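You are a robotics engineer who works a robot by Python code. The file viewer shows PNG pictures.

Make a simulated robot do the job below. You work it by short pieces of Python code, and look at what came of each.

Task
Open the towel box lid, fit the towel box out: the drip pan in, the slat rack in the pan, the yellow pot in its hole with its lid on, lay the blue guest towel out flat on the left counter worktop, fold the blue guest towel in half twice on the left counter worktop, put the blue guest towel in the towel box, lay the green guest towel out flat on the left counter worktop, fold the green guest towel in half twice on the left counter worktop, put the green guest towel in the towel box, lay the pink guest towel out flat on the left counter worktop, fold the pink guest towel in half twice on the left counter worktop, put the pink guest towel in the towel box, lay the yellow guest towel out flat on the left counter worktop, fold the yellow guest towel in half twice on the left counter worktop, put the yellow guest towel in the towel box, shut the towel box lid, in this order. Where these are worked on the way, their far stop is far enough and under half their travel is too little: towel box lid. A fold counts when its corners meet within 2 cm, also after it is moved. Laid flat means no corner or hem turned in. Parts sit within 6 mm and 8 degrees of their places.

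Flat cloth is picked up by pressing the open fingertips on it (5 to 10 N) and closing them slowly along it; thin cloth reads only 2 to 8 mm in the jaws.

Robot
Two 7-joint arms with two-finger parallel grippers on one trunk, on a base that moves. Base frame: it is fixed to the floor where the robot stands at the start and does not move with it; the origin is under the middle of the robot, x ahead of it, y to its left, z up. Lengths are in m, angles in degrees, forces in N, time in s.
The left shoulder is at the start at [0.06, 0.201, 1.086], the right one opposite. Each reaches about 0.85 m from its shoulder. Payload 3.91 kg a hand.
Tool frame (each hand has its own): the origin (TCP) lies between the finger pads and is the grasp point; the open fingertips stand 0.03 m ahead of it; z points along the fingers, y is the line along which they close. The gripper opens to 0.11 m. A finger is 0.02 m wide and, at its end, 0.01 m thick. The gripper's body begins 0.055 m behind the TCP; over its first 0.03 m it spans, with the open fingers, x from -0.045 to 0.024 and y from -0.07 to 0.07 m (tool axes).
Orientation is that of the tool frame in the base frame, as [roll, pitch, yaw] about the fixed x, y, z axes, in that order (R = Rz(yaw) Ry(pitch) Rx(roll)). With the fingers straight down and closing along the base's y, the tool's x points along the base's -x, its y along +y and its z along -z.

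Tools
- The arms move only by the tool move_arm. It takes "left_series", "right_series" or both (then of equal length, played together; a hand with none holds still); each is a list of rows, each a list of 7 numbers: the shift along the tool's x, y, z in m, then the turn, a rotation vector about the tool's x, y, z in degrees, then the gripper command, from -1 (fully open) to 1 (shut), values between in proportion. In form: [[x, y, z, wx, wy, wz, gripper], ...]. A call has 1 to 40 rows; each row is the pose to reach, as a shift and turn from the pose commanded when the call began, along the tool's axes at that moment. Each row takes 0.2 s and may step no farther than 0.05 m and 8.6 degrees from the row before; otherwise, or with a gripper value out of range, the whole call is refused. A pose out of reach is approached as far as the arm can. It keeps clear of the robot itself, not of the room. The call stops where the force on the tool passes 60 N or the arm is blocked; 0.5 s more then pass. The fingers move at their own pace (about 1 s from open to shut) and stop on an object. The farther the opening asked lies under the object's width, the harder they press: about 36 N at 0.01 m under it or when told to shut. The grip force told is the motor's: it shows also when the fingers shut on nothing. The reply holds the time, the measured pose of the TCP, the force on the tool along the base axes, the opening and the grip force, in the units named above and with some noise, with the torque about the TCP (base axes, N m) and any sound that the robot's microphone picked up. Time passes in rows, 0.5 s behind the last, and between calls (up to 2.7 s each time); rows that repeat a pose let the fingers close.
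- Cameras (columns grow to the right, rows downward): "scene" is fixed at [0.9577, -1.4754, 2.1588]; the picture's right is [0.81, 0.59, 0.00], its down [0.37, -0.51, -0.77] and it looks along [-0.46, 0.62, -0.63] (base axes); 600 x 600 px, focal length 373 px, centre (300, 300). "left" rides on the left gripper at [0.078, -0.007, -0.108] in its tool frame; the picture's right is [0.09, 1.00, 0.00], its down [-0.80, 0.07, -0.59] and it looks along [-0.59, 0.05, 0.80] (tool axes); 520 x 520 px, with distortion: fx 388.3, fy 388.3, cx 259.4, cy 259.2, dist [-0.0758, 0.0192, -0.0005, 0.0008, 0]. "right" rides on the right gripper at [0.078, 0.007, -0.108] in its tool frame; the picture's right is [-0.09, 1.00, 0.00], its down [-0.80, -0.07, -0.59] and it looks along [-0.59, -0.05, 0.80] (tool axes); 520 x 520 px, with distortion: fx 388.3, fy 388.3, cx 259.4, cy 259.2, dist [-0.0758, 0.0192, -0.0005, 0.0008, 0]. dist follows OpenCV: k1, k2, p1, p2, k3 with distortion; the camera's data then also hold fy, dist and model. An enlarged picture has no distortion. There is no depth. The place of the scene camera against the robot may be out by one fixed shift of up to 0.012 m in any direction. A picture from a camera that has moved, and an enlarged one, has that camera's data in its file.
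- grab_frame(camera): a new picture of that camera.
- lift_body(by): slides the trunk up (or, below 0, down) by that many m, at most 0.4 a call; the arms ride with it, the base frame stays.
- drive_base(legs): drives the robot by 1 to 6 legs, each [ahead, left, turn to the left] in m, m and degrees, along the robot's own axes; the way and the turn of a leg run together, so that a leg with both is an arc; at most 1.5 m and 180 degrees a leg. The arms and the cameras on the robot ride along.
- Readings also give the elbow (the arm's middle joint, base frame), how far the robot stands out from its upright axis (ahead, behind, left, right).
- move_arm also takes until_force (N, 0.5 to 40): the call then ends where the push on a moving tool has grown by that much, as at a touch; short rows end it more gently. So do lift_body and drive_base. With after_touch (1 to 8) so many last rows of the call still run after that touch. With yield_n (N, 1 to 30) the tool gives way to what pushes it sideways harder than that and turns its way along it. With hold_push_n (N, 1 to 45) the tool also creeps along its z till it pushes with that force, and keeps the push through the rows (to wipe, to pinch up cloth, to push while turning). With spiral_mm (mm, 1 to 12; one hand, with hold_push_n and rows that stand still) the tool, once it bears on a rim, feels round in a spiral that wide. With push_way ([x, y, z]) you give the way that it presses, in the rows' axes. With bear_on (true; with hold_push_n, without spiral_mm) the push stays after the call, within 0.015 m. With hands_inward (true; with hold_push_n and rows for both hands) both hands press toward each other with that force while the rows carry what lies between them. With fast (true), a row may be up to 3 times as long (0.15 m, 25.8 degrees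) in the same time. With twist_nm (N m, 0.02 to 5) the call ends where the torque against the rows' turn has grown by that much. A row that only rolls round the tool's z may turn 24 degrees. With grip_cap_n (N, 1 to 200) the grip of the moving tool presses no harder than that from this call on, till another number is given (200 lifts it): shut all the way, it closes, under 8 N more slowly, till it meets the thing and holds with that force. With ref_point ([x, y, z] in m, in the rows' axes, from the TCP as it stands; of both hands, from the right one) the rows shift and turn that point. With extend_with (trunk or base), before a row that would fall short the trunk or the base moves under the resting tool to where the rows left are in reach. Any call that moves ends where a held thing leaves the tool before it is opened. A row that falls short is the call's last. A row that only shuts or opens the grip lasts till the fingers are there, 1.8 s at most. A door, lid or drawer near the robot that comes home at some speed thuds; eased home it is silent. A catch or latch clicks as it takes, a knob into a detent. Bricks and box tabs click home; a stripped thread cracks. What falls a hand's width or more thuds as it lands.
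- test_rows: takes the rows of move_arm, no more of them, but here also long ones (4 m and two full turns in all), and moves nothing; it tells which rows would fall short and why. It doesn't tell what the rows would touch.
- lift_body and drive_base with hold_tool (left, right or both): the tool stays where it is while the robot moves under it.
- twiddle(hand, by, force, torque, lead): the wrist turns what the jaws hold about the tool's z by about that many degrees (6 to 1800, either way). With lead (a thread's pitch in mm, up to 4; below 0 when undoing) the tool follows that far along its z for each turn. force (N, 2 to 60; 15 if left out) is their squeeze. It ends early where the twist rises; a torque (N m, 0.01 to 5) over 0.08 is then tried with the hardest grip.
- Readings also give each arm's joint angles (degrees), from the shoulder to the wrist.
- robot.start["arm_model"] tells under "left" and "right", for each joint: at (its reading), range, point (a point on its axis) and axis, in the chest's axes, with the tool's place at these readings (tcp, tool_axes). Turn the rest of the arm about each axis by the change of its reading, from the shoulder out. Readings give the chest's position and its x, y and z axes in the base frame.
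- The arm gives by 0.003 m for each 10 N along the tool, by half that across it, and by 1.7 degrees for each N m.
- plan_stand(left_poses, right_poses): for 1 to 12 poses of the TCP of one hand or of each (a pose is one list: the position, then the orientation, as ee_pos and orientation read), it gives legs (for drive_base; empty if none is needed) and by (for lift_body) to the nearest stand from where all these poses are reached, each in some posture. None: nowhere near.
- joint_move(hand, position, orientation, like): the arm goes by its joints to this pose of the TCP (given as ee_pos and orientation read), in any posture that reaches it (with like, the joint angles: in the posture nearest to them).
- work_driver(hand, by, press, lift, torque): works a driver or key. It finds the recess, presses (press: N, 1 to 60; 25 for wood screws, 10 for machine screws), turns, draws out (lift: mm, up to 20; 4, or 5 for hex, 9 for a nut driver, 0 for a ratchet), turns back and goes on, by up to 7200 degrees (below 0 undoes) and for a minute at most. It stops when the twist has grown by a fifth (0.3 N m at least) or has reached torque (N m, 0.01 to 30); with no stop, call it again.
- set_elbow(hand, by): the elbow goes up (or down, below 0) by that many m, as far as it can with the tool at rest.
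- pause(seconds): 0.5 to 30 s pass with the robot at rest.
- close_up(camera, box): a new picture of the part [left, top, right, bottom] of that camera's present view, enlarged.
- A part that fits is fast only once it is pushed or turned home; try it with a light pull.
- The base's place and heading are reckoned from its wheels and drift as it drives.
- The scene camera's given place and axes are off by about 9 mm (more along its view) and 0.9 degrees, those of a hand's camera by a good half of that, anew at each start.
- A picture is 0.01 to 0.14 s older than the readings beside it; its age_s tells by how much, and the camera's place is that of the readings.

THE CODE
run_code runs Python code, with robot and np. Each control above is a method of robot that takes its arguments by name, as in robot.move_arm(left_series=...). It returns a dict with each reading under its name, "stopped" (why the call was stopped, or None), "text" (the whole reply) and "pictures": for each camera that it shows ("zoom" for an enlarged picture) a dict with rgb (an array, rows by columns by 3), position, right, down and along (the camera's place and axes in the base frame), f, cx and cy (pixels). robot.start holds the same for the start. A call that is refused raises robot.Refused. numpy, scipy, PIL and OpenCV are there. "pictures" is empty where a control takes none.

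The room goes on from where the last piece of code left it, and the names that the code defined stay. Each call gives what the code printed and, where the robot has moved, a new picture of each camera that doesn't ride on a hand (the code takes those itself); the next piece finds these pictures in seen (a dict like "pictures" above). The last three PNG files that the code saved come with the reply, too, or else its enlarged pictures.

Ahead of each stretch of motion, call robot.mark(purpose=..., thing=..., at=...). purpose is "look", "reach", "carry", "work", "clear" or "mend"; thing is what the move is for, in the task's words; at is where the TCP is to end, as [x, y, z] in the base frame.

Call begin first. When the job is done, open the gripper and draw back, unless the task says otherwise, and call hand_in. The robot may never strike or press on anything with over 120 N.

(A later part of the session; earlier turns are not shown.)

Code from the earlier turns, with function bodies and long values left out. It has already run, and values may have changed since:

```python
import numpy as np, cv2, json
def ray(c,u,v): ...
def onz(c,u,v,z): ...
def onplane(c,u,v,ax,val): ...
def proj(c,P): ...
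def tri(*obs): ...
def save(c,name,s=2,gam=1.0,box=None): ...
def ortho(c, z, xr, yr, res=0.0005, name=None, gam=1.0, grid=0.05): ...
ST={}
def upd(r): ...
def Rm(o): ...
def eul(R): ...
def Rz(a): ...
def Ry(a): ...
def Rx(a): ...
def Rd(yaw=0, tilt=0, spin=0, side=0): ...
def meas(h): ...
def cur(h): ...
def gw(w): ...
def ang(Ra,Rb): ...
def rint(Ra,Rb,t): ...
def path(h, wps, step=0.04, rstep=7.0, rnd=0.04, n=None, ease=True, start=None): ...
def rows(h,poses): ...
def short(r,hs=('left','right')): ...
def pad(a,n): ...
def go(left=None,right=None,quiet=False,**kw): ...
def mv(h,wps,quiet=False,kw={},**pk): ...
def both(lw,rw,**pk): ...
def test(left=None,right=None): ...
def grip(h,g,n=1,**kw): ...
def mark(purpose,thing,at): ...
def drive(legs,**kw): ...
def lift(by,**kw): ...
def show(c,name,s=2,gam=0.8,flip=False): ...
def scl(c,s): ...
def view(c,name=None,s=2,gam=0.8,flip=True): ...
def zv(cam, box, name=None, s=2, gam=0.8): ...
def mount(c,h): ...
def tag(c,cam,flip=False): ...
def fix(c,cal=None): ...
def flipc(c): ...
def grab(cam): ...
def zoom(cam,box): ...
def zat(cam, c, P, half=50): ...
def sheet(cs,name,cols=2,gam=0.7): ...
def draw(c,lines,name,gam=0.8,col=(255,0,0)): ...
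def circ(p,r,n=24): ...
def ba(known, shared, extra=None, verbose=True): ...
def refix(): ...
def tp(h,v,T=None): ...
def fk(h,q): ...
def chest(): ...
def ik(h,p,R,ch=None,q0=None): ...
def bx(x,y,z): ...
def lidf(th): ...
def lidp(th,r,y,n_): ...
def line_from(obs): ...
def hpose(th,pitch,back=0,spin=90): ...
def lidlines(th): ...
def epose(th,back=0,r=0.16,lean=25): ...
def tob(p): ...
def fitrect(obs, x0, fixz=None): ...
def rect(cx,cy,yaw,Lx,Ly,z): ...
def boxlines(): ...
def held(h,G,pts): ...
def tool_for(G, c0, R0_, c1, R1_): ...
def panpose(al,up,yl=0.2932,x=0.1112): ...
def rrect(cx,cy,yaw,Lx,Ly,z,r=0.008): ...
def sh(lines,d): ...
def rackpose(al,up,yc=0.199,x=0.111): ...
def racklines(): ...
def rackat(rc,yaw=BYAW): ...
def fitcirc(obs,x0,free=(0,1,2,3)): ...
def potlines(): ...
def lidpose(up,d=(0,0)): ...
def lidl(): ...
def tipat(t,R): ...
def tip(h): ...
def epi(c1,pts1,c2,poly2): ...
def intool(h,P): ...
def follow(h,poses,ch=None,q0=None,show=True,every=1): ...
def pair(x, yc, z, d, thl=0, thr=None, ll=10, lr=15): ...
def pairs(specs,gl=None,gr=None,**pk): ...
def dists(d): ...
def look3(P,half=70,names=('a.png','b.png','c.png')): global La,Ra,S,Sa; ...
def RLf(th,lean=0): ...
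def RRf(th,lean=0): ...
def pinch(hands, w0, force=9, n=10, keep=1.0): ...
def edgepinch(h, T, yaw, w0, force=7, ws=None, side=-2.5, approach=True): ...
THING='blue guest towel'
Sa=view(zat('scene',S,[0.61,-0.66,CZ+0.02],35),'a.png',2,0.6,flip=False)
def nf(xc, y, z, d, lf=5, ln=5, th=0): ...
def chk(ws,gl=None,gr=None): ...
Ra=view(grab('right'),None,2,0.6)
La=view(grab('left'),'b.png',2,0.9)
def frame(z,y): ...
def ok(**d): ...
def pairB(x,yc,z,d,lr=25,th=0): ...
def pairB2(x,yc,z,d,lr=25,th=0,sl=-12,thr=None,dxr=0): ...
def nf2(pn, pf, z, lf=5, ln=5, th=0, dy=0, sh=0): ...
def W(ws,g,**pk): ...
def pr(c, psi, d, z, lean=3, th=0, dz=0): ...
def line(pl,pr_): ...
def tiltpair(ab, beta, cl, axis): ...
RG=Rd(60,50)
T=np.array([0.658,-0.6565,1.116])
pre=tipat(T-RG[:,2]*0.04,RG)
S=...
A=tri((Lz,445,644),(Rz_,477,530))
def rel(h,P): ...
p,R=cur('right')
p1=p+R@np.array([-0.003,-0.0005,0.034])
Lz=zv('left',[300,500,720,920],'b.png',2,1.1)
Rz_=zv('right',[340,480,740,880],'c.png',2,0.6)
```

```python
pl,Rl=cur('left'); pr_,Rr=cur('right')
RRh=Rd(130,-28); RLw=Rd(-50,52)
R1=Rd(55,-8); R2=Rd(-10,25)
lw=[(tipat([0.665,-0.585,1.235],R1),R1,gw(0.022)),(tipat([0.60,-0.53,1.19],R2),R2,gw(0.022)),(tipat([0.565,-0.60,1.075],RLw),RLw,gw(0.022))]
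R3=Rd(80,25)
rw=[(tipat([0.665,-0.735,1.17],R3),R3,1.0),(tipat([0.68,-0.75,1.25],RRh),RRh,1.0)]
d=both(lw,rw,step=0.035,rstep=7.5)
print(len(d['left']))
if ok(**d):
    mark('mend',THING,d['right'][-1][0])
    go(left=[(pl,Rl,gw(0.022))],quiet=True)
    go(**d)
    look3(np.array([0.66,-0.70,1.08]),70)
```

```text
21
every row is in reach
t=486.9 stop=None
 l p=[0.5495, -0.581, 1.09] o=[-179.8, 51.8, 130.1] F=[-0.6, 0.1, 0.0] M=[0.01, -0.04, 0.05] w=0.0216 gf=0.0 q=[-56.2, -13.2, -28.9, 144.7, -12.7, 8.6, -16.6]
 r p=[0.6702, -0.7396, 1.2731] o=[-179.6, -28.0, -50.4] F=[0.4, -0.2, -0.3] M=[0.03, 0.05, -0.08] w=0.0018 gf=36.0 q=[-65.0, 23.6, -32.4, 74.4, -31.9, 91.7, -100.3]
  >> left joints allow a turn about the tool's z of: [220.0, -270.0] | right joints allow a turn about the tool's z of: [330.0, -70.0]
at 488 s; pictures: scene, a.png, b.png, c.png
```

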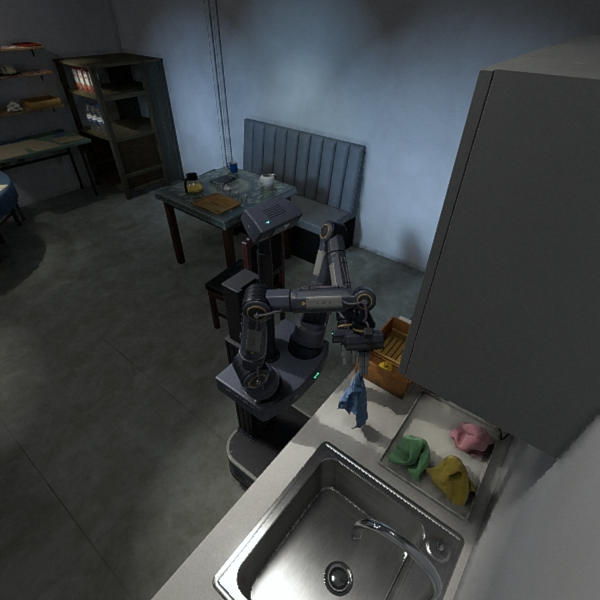

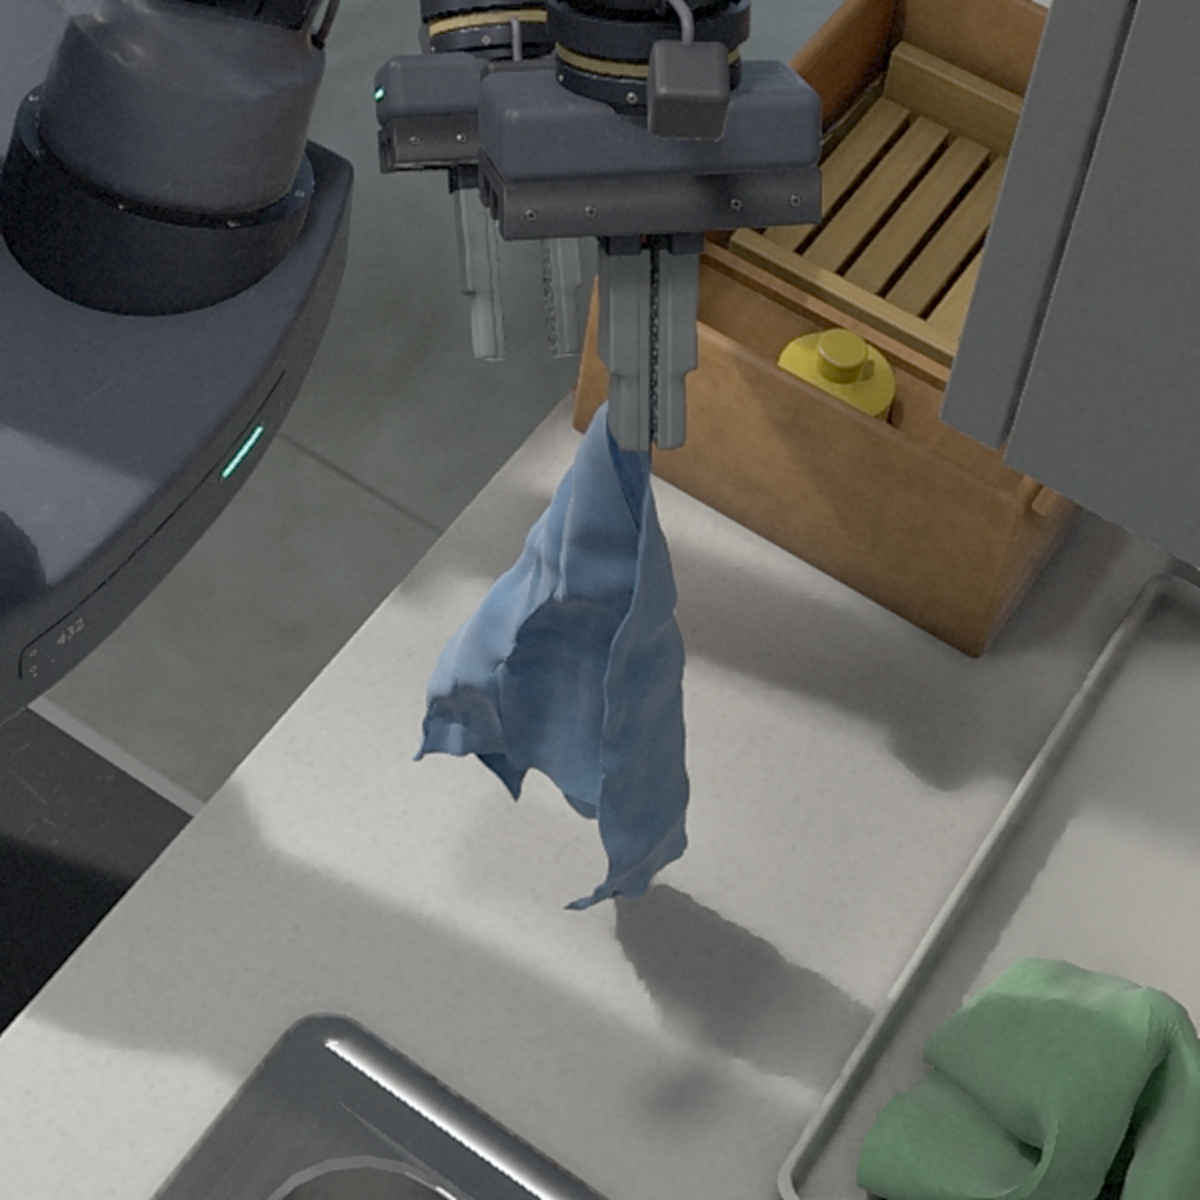

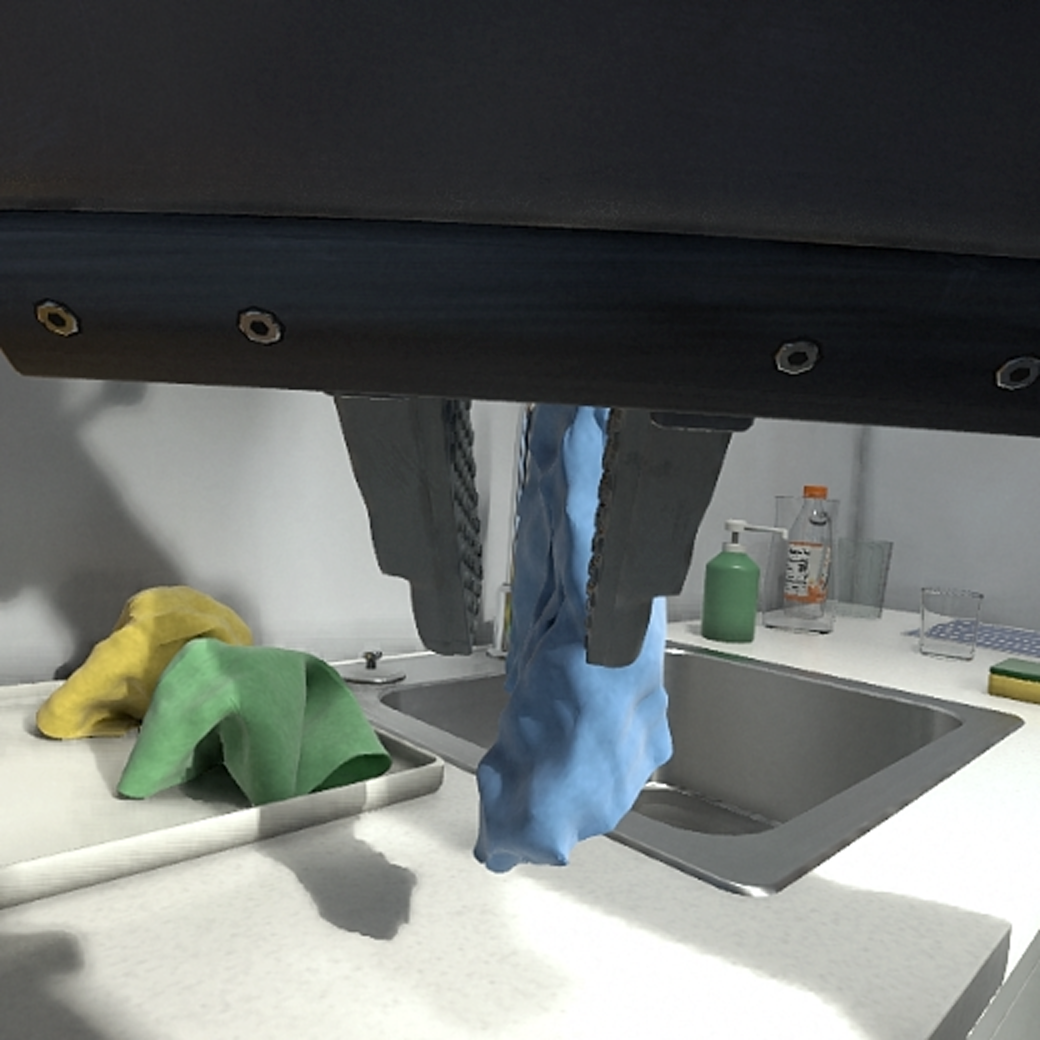

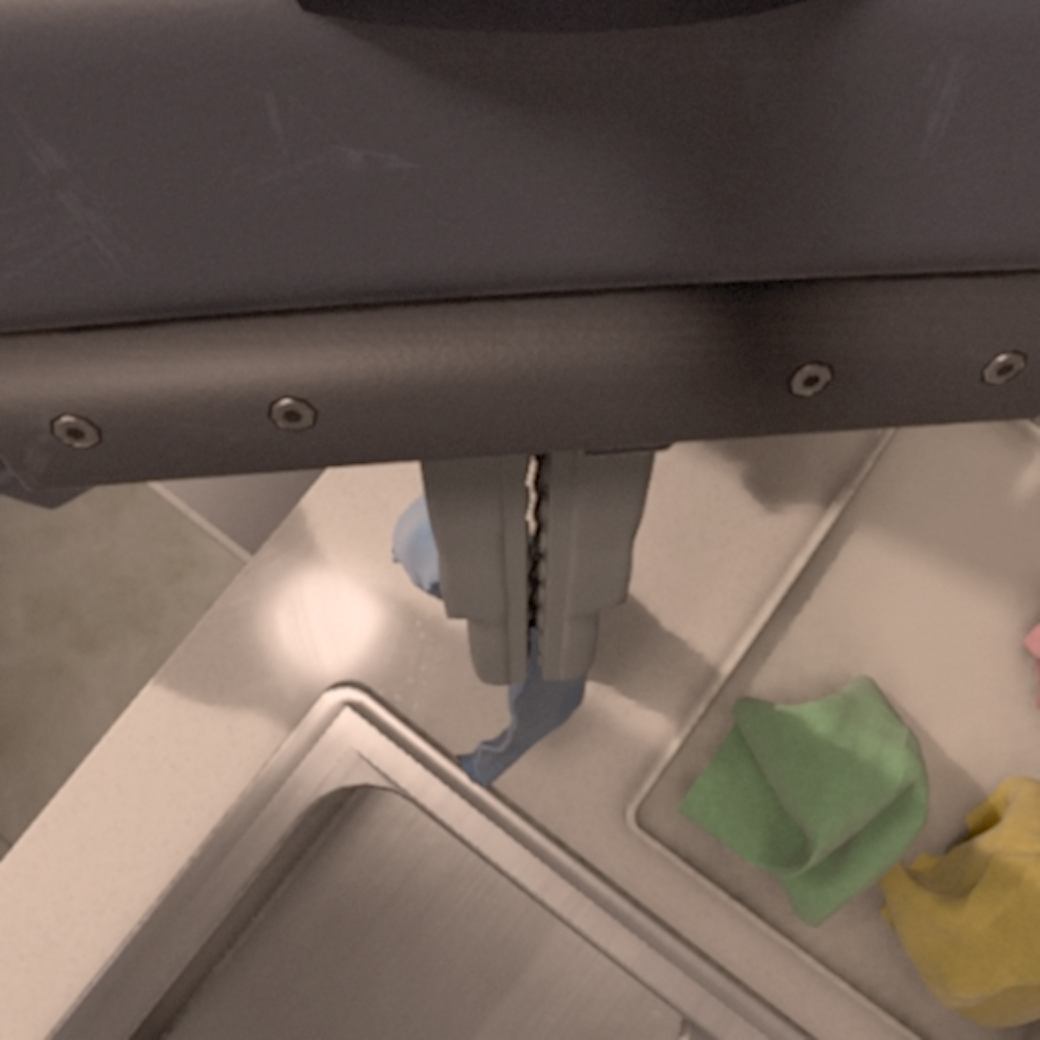

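```python
Sz=view(zoom('scene',[*(proj(S,np.array([0.625,-0.725,1.04]))-16),*(proj(S,np.array([0.625,-0.725,1.04]))+16)]),'a.png',2,0.6,flip=False)
Lz=zv('left',[440,560,780,900],'b.png',2,0.9); Rz_=zv('right',[330,470,650,790],'c.png',2,0.6)
print(tri((Sa,415,760),(La,672,755)),tri((Sa,415,760),(Ra,430,592)),tri((Sa,415,760),(Ra,394,560)))
```

```text
(array([ 0.6165, -0.7564,  0.9942]), [0.0039, 0.0039]) (array([ 0.6228, -0.7544,  0.9923]), [0.0106, 0.0106]) (array([ 0.6062, -0.7477,  0.9764]), [0.0016, 0.0016])
at 490 s; pictures: a.png, b.png, c.png
```

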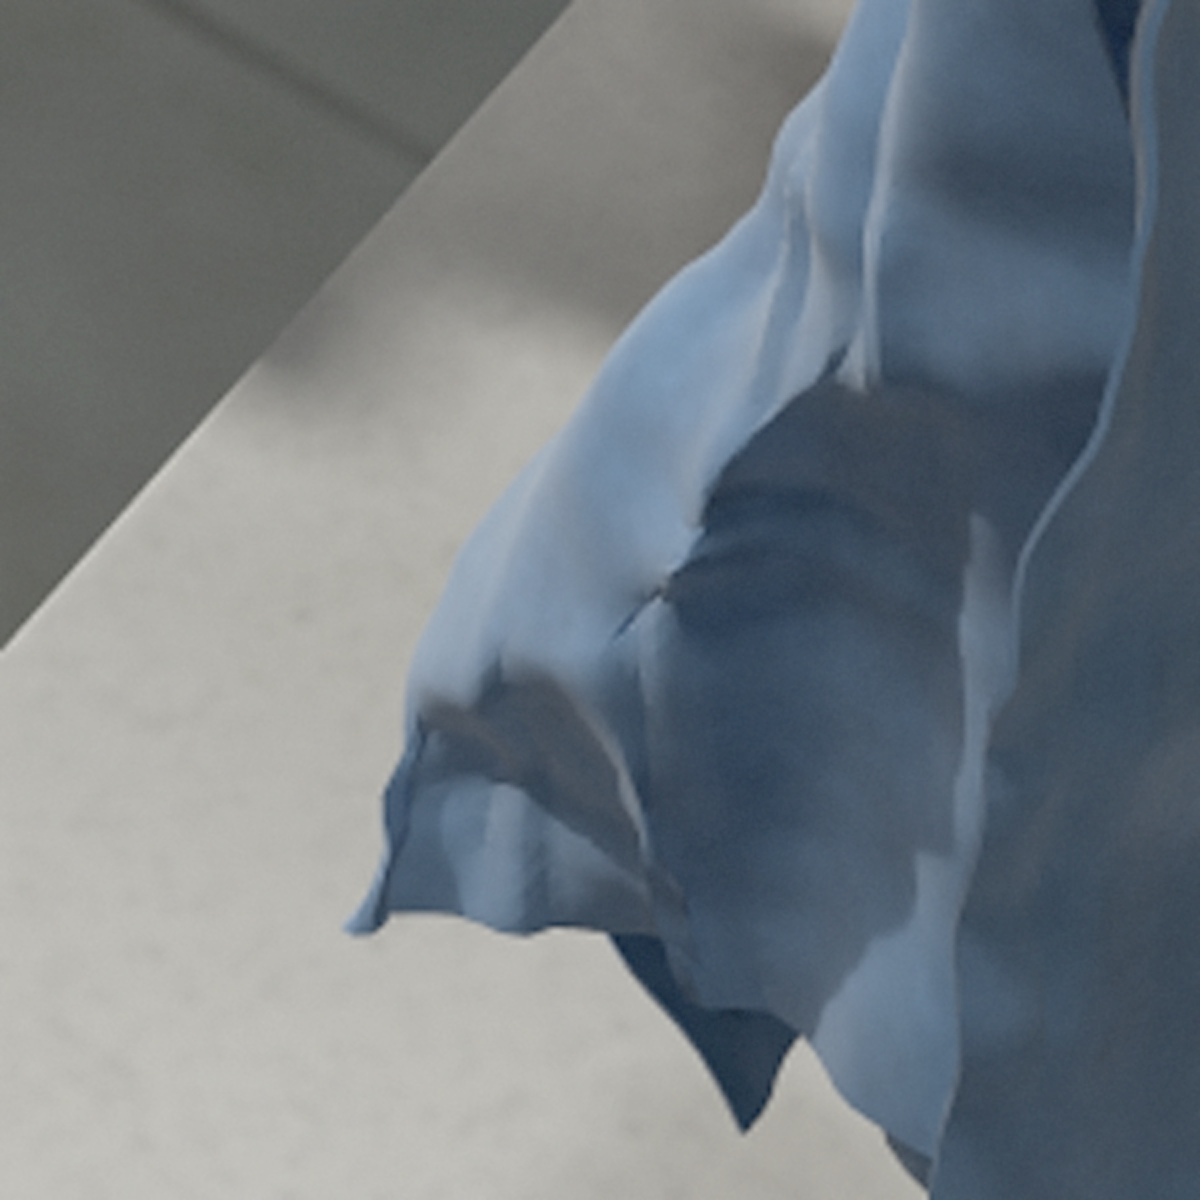

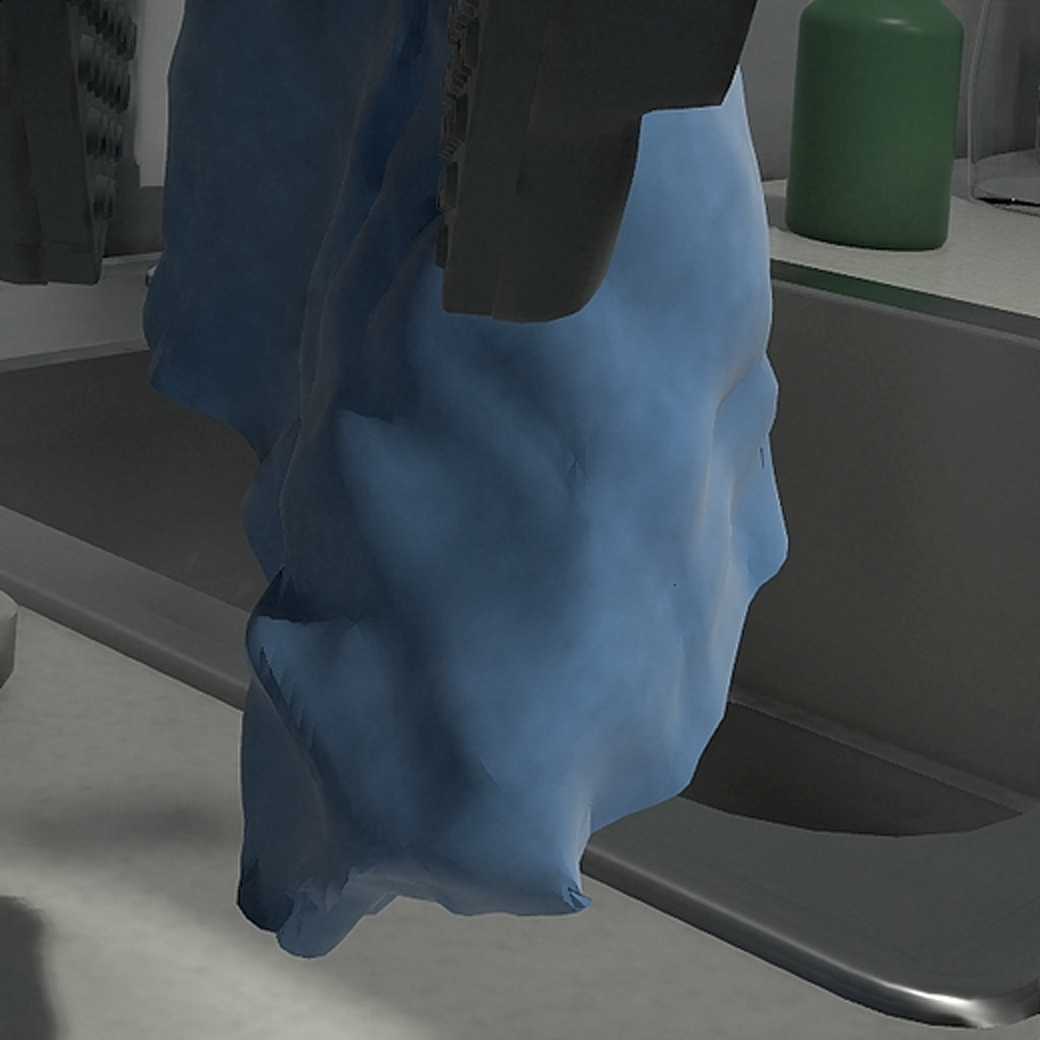

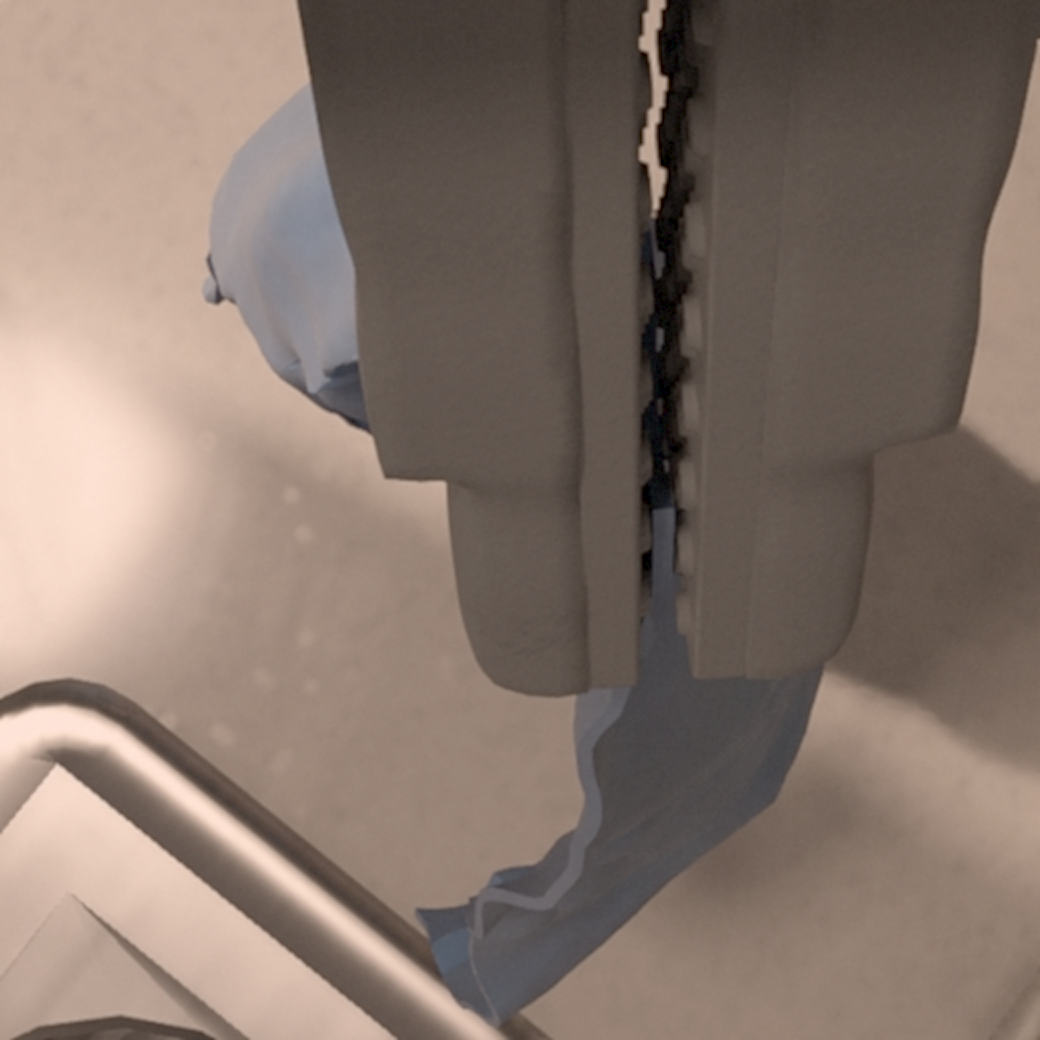

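```python
S=grab('scene')
Sz=view(zat('scene',S,np.array([0.65,-0.74,1.09]),42),'a.png',2,0.55,flip=False)
Lz=zv('left',[330,400,830,900],'b.png',2,0.7); Rz_=zv('right',[330,470,650,790],'c.png',2,0.6)
print(ST['t'])
```

```text
486.9
at 490 s; pictures: a.png, b.png, c.png
```

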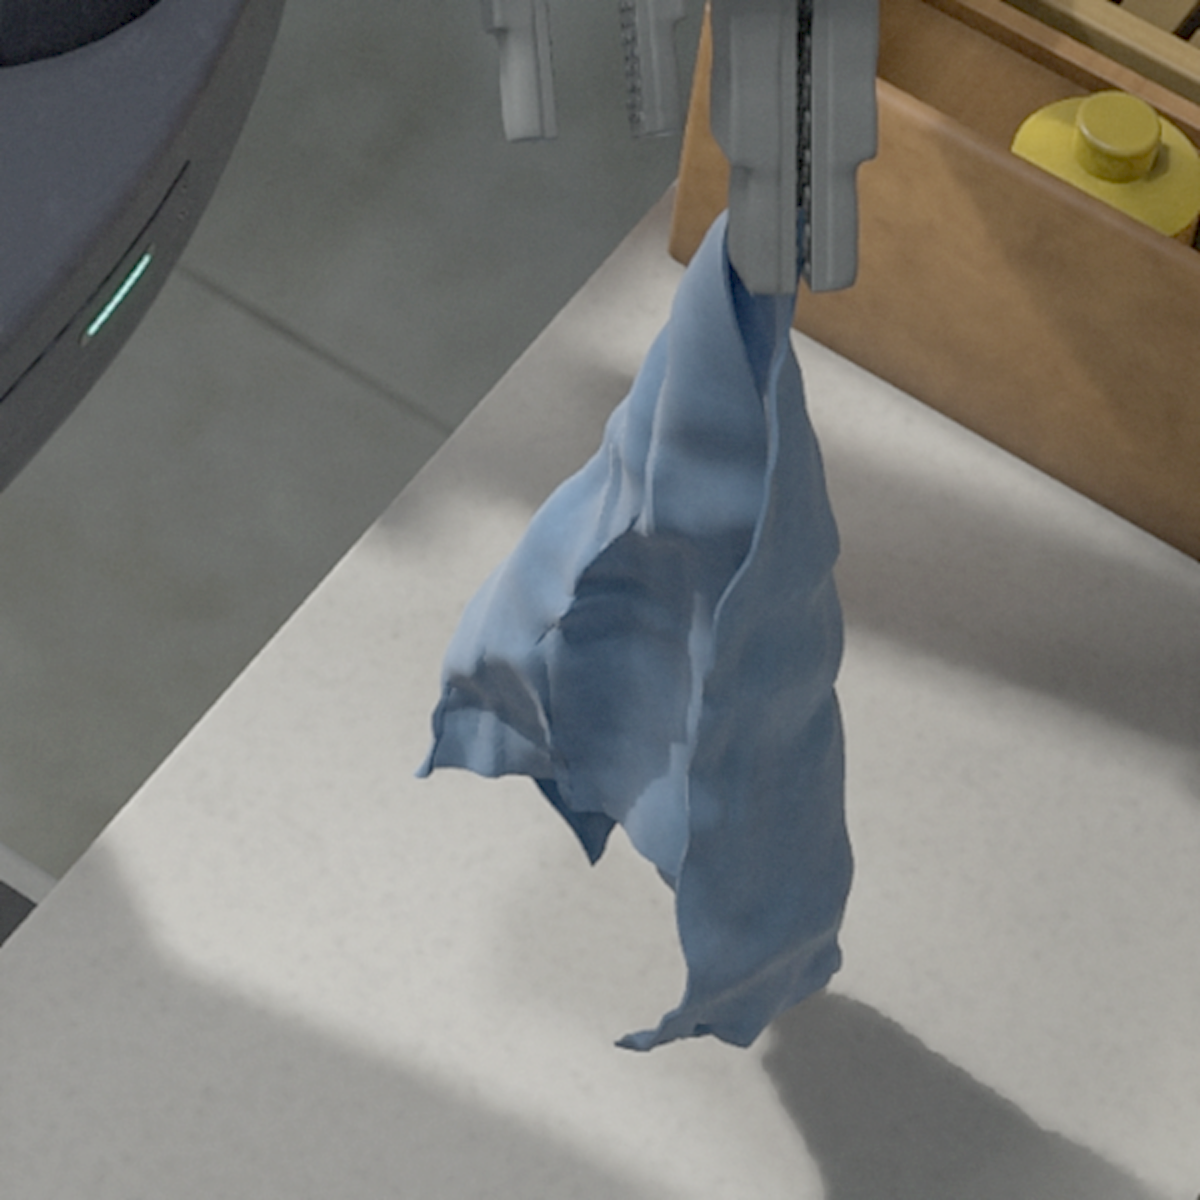

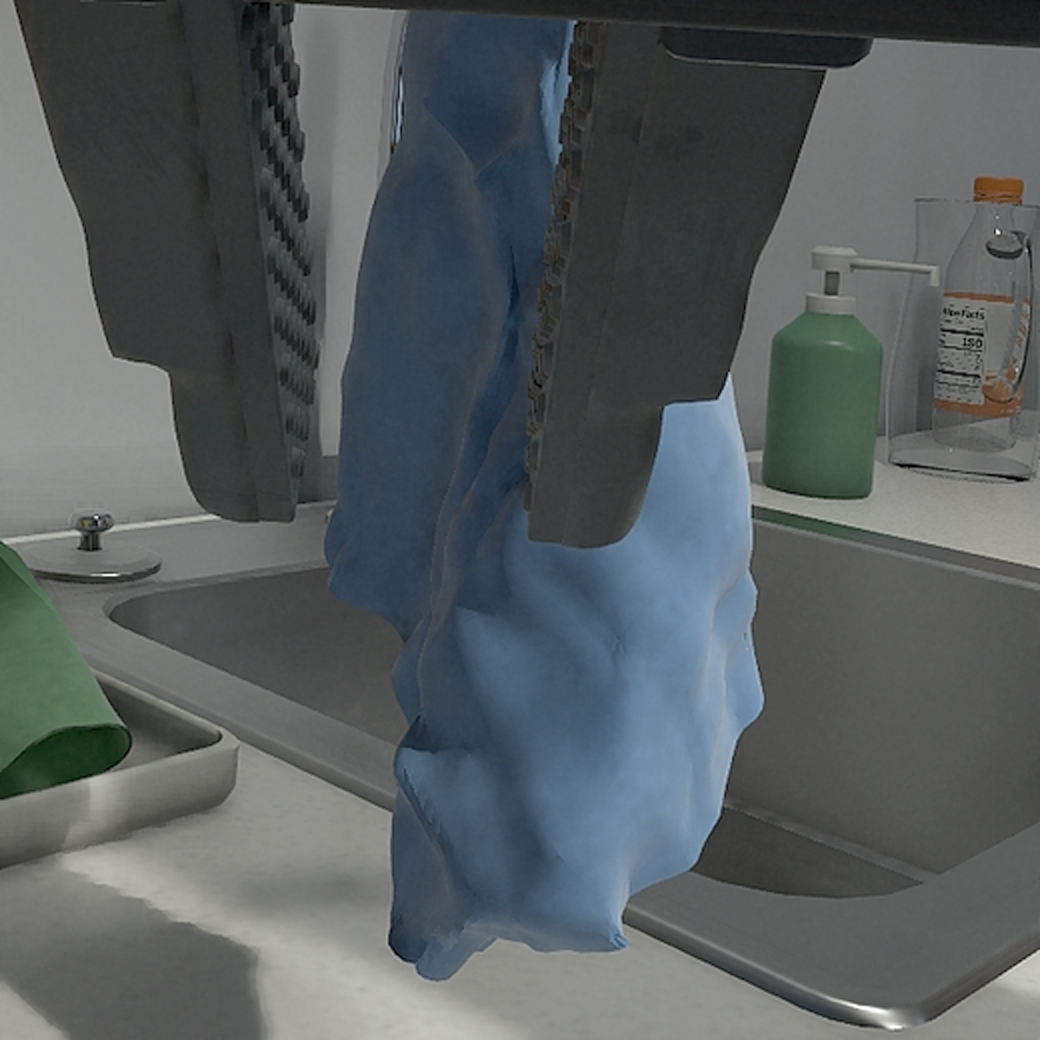

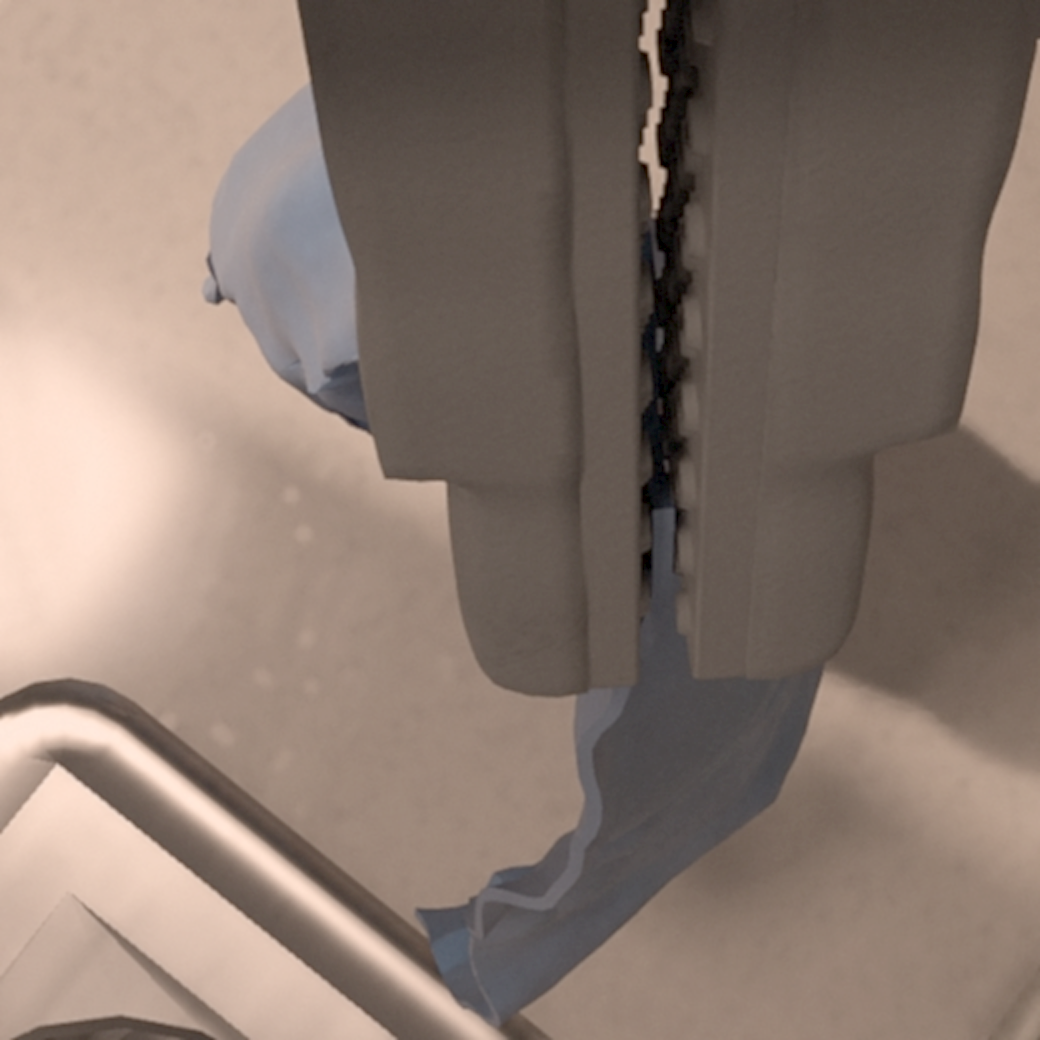

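```python
Dp=tri((Sz,615,1045),(Rz_,417,910)); print(Dp,np.linalg.norm(Dp[0]-tip('right')))
print('up edge'); epi(Sz,[(660,1020),(688,985),(678,900),(690,760),(720,610)],Rz_,[(417,910),(470,905),(490,890),(548,905),(578,860),(596,800),(588,760),(612,710)])
print('low edge'); epi(Sz,[(650,1048),(705,1030),(750,1045),(838,970)],Rz_,[(417,910),(440,975),(500,1020),(600,940),(775,800),(825,660)])
```

```text
(array([ 0.6936, -0.8045,  1.0267]), [0.0027, 0.0027]) 0.22693986884457923
up edge
(660, 1020) [522. 898.] [ 0.7025 -0.7946  1.0319] [0.0001, 0.0001]
(688, 985) [566. 879.] [ 0.7053 -0.788   1.0406] [0.0, 0.0]
(678, 900) [528. 900.] [ 0.6999 -0.79    1.073 ] [0.0, 0.0]
(690, 760) [520. 898.] [ 0.6952 -0.7855  1.1185] [0.0, 0.0]
(720, 610) [546. 904.] [ 0.6936 -0.7795  1.1666] [0.0, 0.0]
low edge
(650, 1048) [ 490. 1012.] [ 0.7068 -0.8088  1.0428] [0.0, 0.0]
(705, 1030) [586. 951.] [ 0.7138 -0.7947  1.0386] [0.0001, 0.0001]
(750, 1045) [672. 882.] [ 0.7206 -0.781   1.0209] [0.0001, 0.0001]
(838, 970) [825. 660.] [ 0.7237 -0.7396  1.0026] [0.0003, 0.0003]
at 490 s; pictures: none, as the robot has not moved
```

```python
for tl_,T_ in ((-20,[0.665,-0.735,1.24]),(-14,[0.665,-0.735,1.24]),(-8,[0.665,-0.735,1.24])):
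    R=Rd(32,tl_); p=path('right',[(tipat(T_,R),R,1.0)],step=0.03,rstep=6.5)
    if ok(right=p): break
print(tl_)
mark('mend',THING,p[-1][0]); go(right=p)
robot.pause(seconds=1.0)
look3(np.array([0.64,-0.72,1.08]),55)
```

```text
right hand would fall short: row 12, 13, 14, 15, 16, 17 (row 12: joint 6 at its end (1 is at the shoulder); short by 0.002 m and 6.0 degrees; the last pose is in reach with the trunk moved by 0.05 m; with extend_with the robot looks for a place from which the rows are in reach)
right hand would fall short: row 15, 16, 17 (row 15: joint 6 at its end (1 is at the shoulder); short by 0.002 m and 7.0 degrees; the last pose is in reach with the trunk moved by 0.05 m; with extend_with the robot looks for a place from which the rows are in reach)
every row is in reach
-8
t=494.2 stop=None
 r p=[0.6678, -0.7323, 1.2667] o=[-179.8, -8.0, -148.3] F=[0.2, 0.3, -0.1] M=[-0.05, 0.03, 0.04] w=0.0018 gf=36.0 q=[-56.9, 35.1, -48.6, 57.0, 3.1, 110.2, -20.4]
  >> right joints allow a turn about the tool's z of: [210.0, -170.0]
at 495 s; pictures: scene, a.png, b.png, c.png
```

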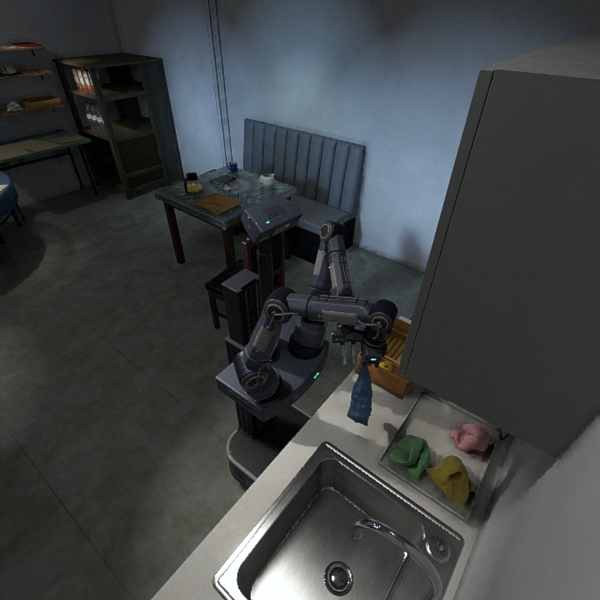

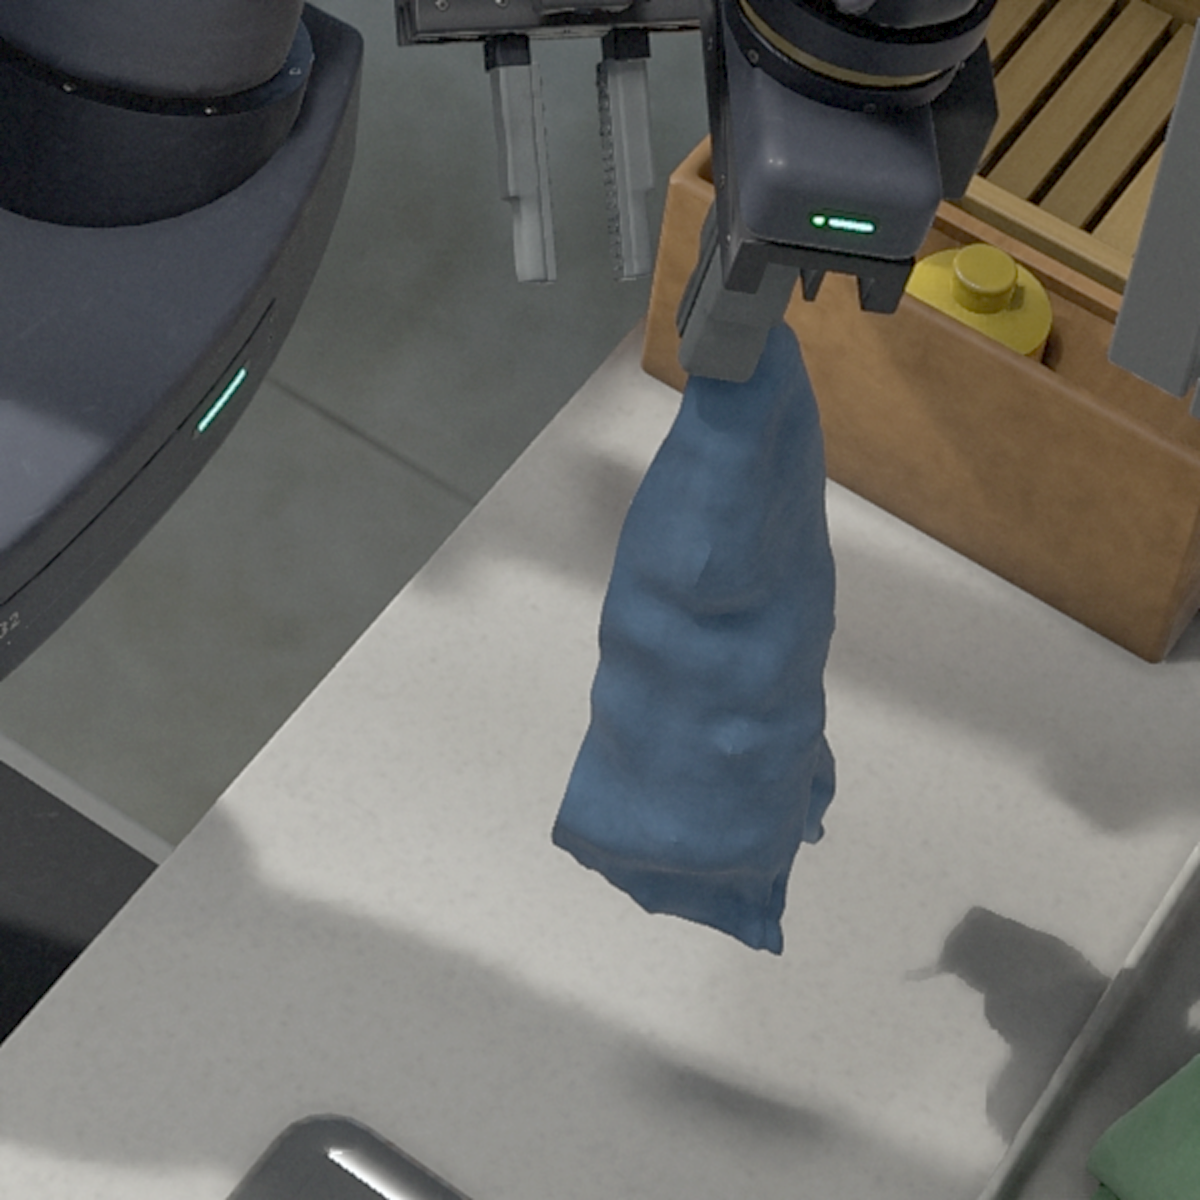

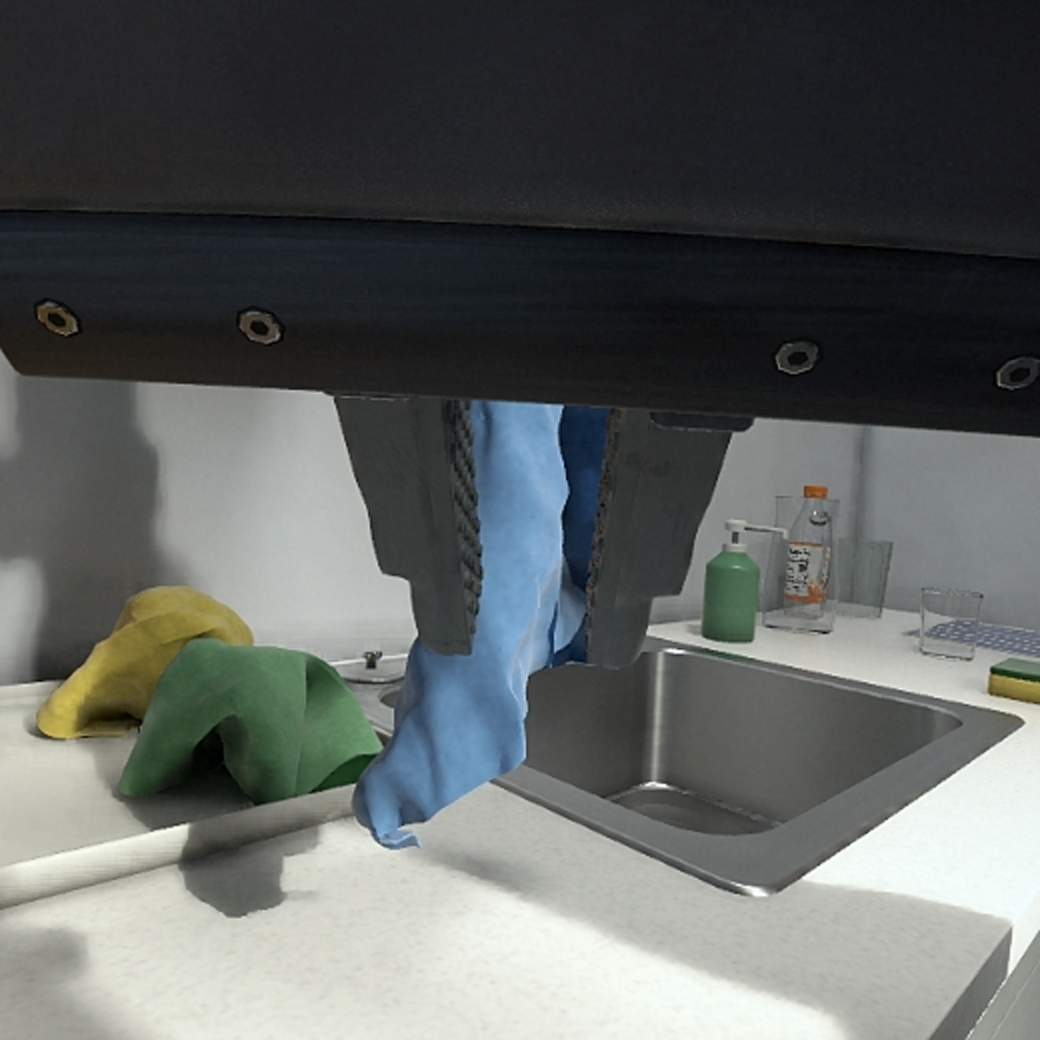

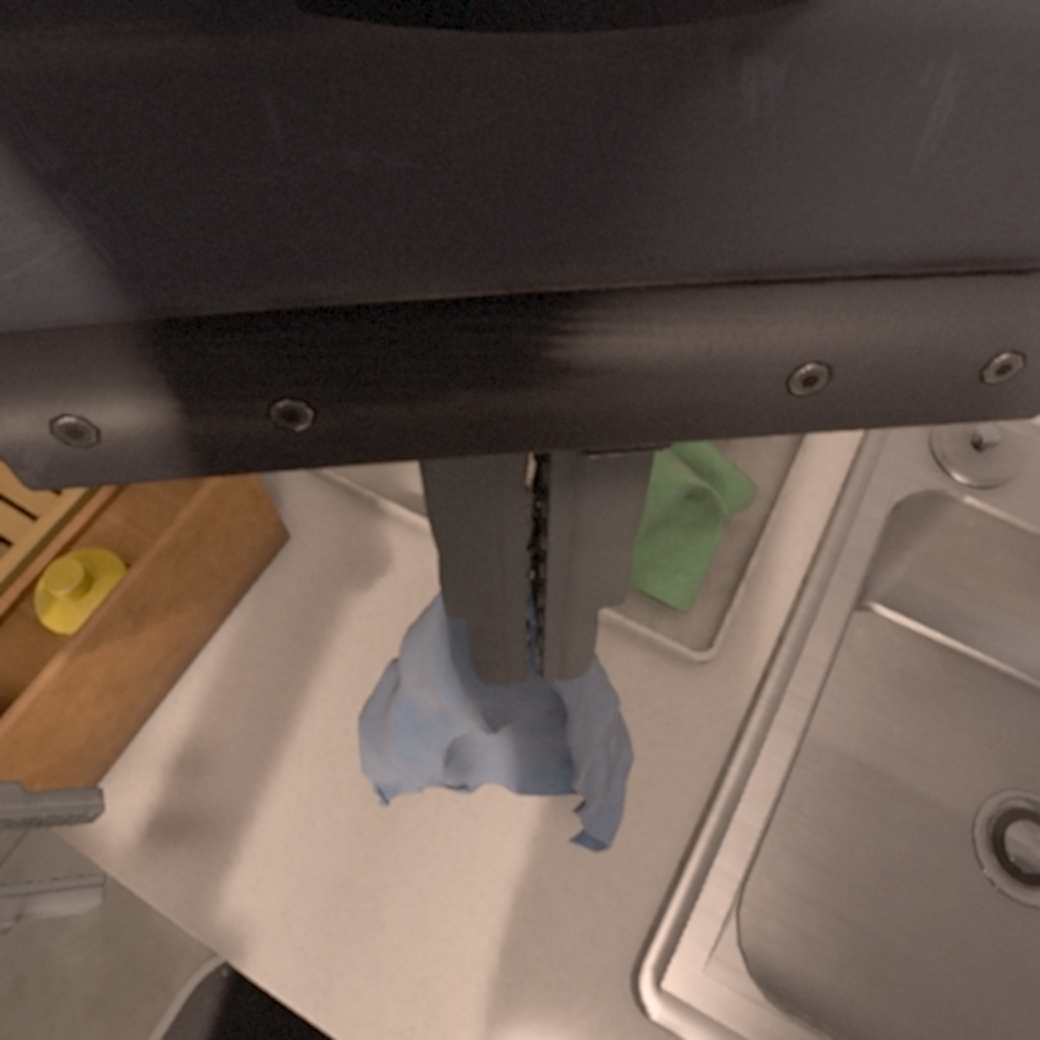

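```python
S=grab('scene')
Sz=view(zat('scene',S,np.array([0.635,-0.76,1.04]),20),'a.png',2,0.55,flip=False)
Rz_=zv('right',[470,660,690,880],'c.png',2,0.6); Lz=zv('left',[480,480,740,740],'b.png',2,0.7)
print(tri((Sa,553,838),(Ra,604,848)),tri((Sa,553,838),(Ra,570,840)))
```

```text
(array([ 0.6618, -0.7768,  1.035 ]), [0.0007, 0.0007]) (array([ 0.6587, -0.7638,  1.0162]), [0.0016, 0.0016])
at 495 s; pictures: a.png, c.png, b.png
```

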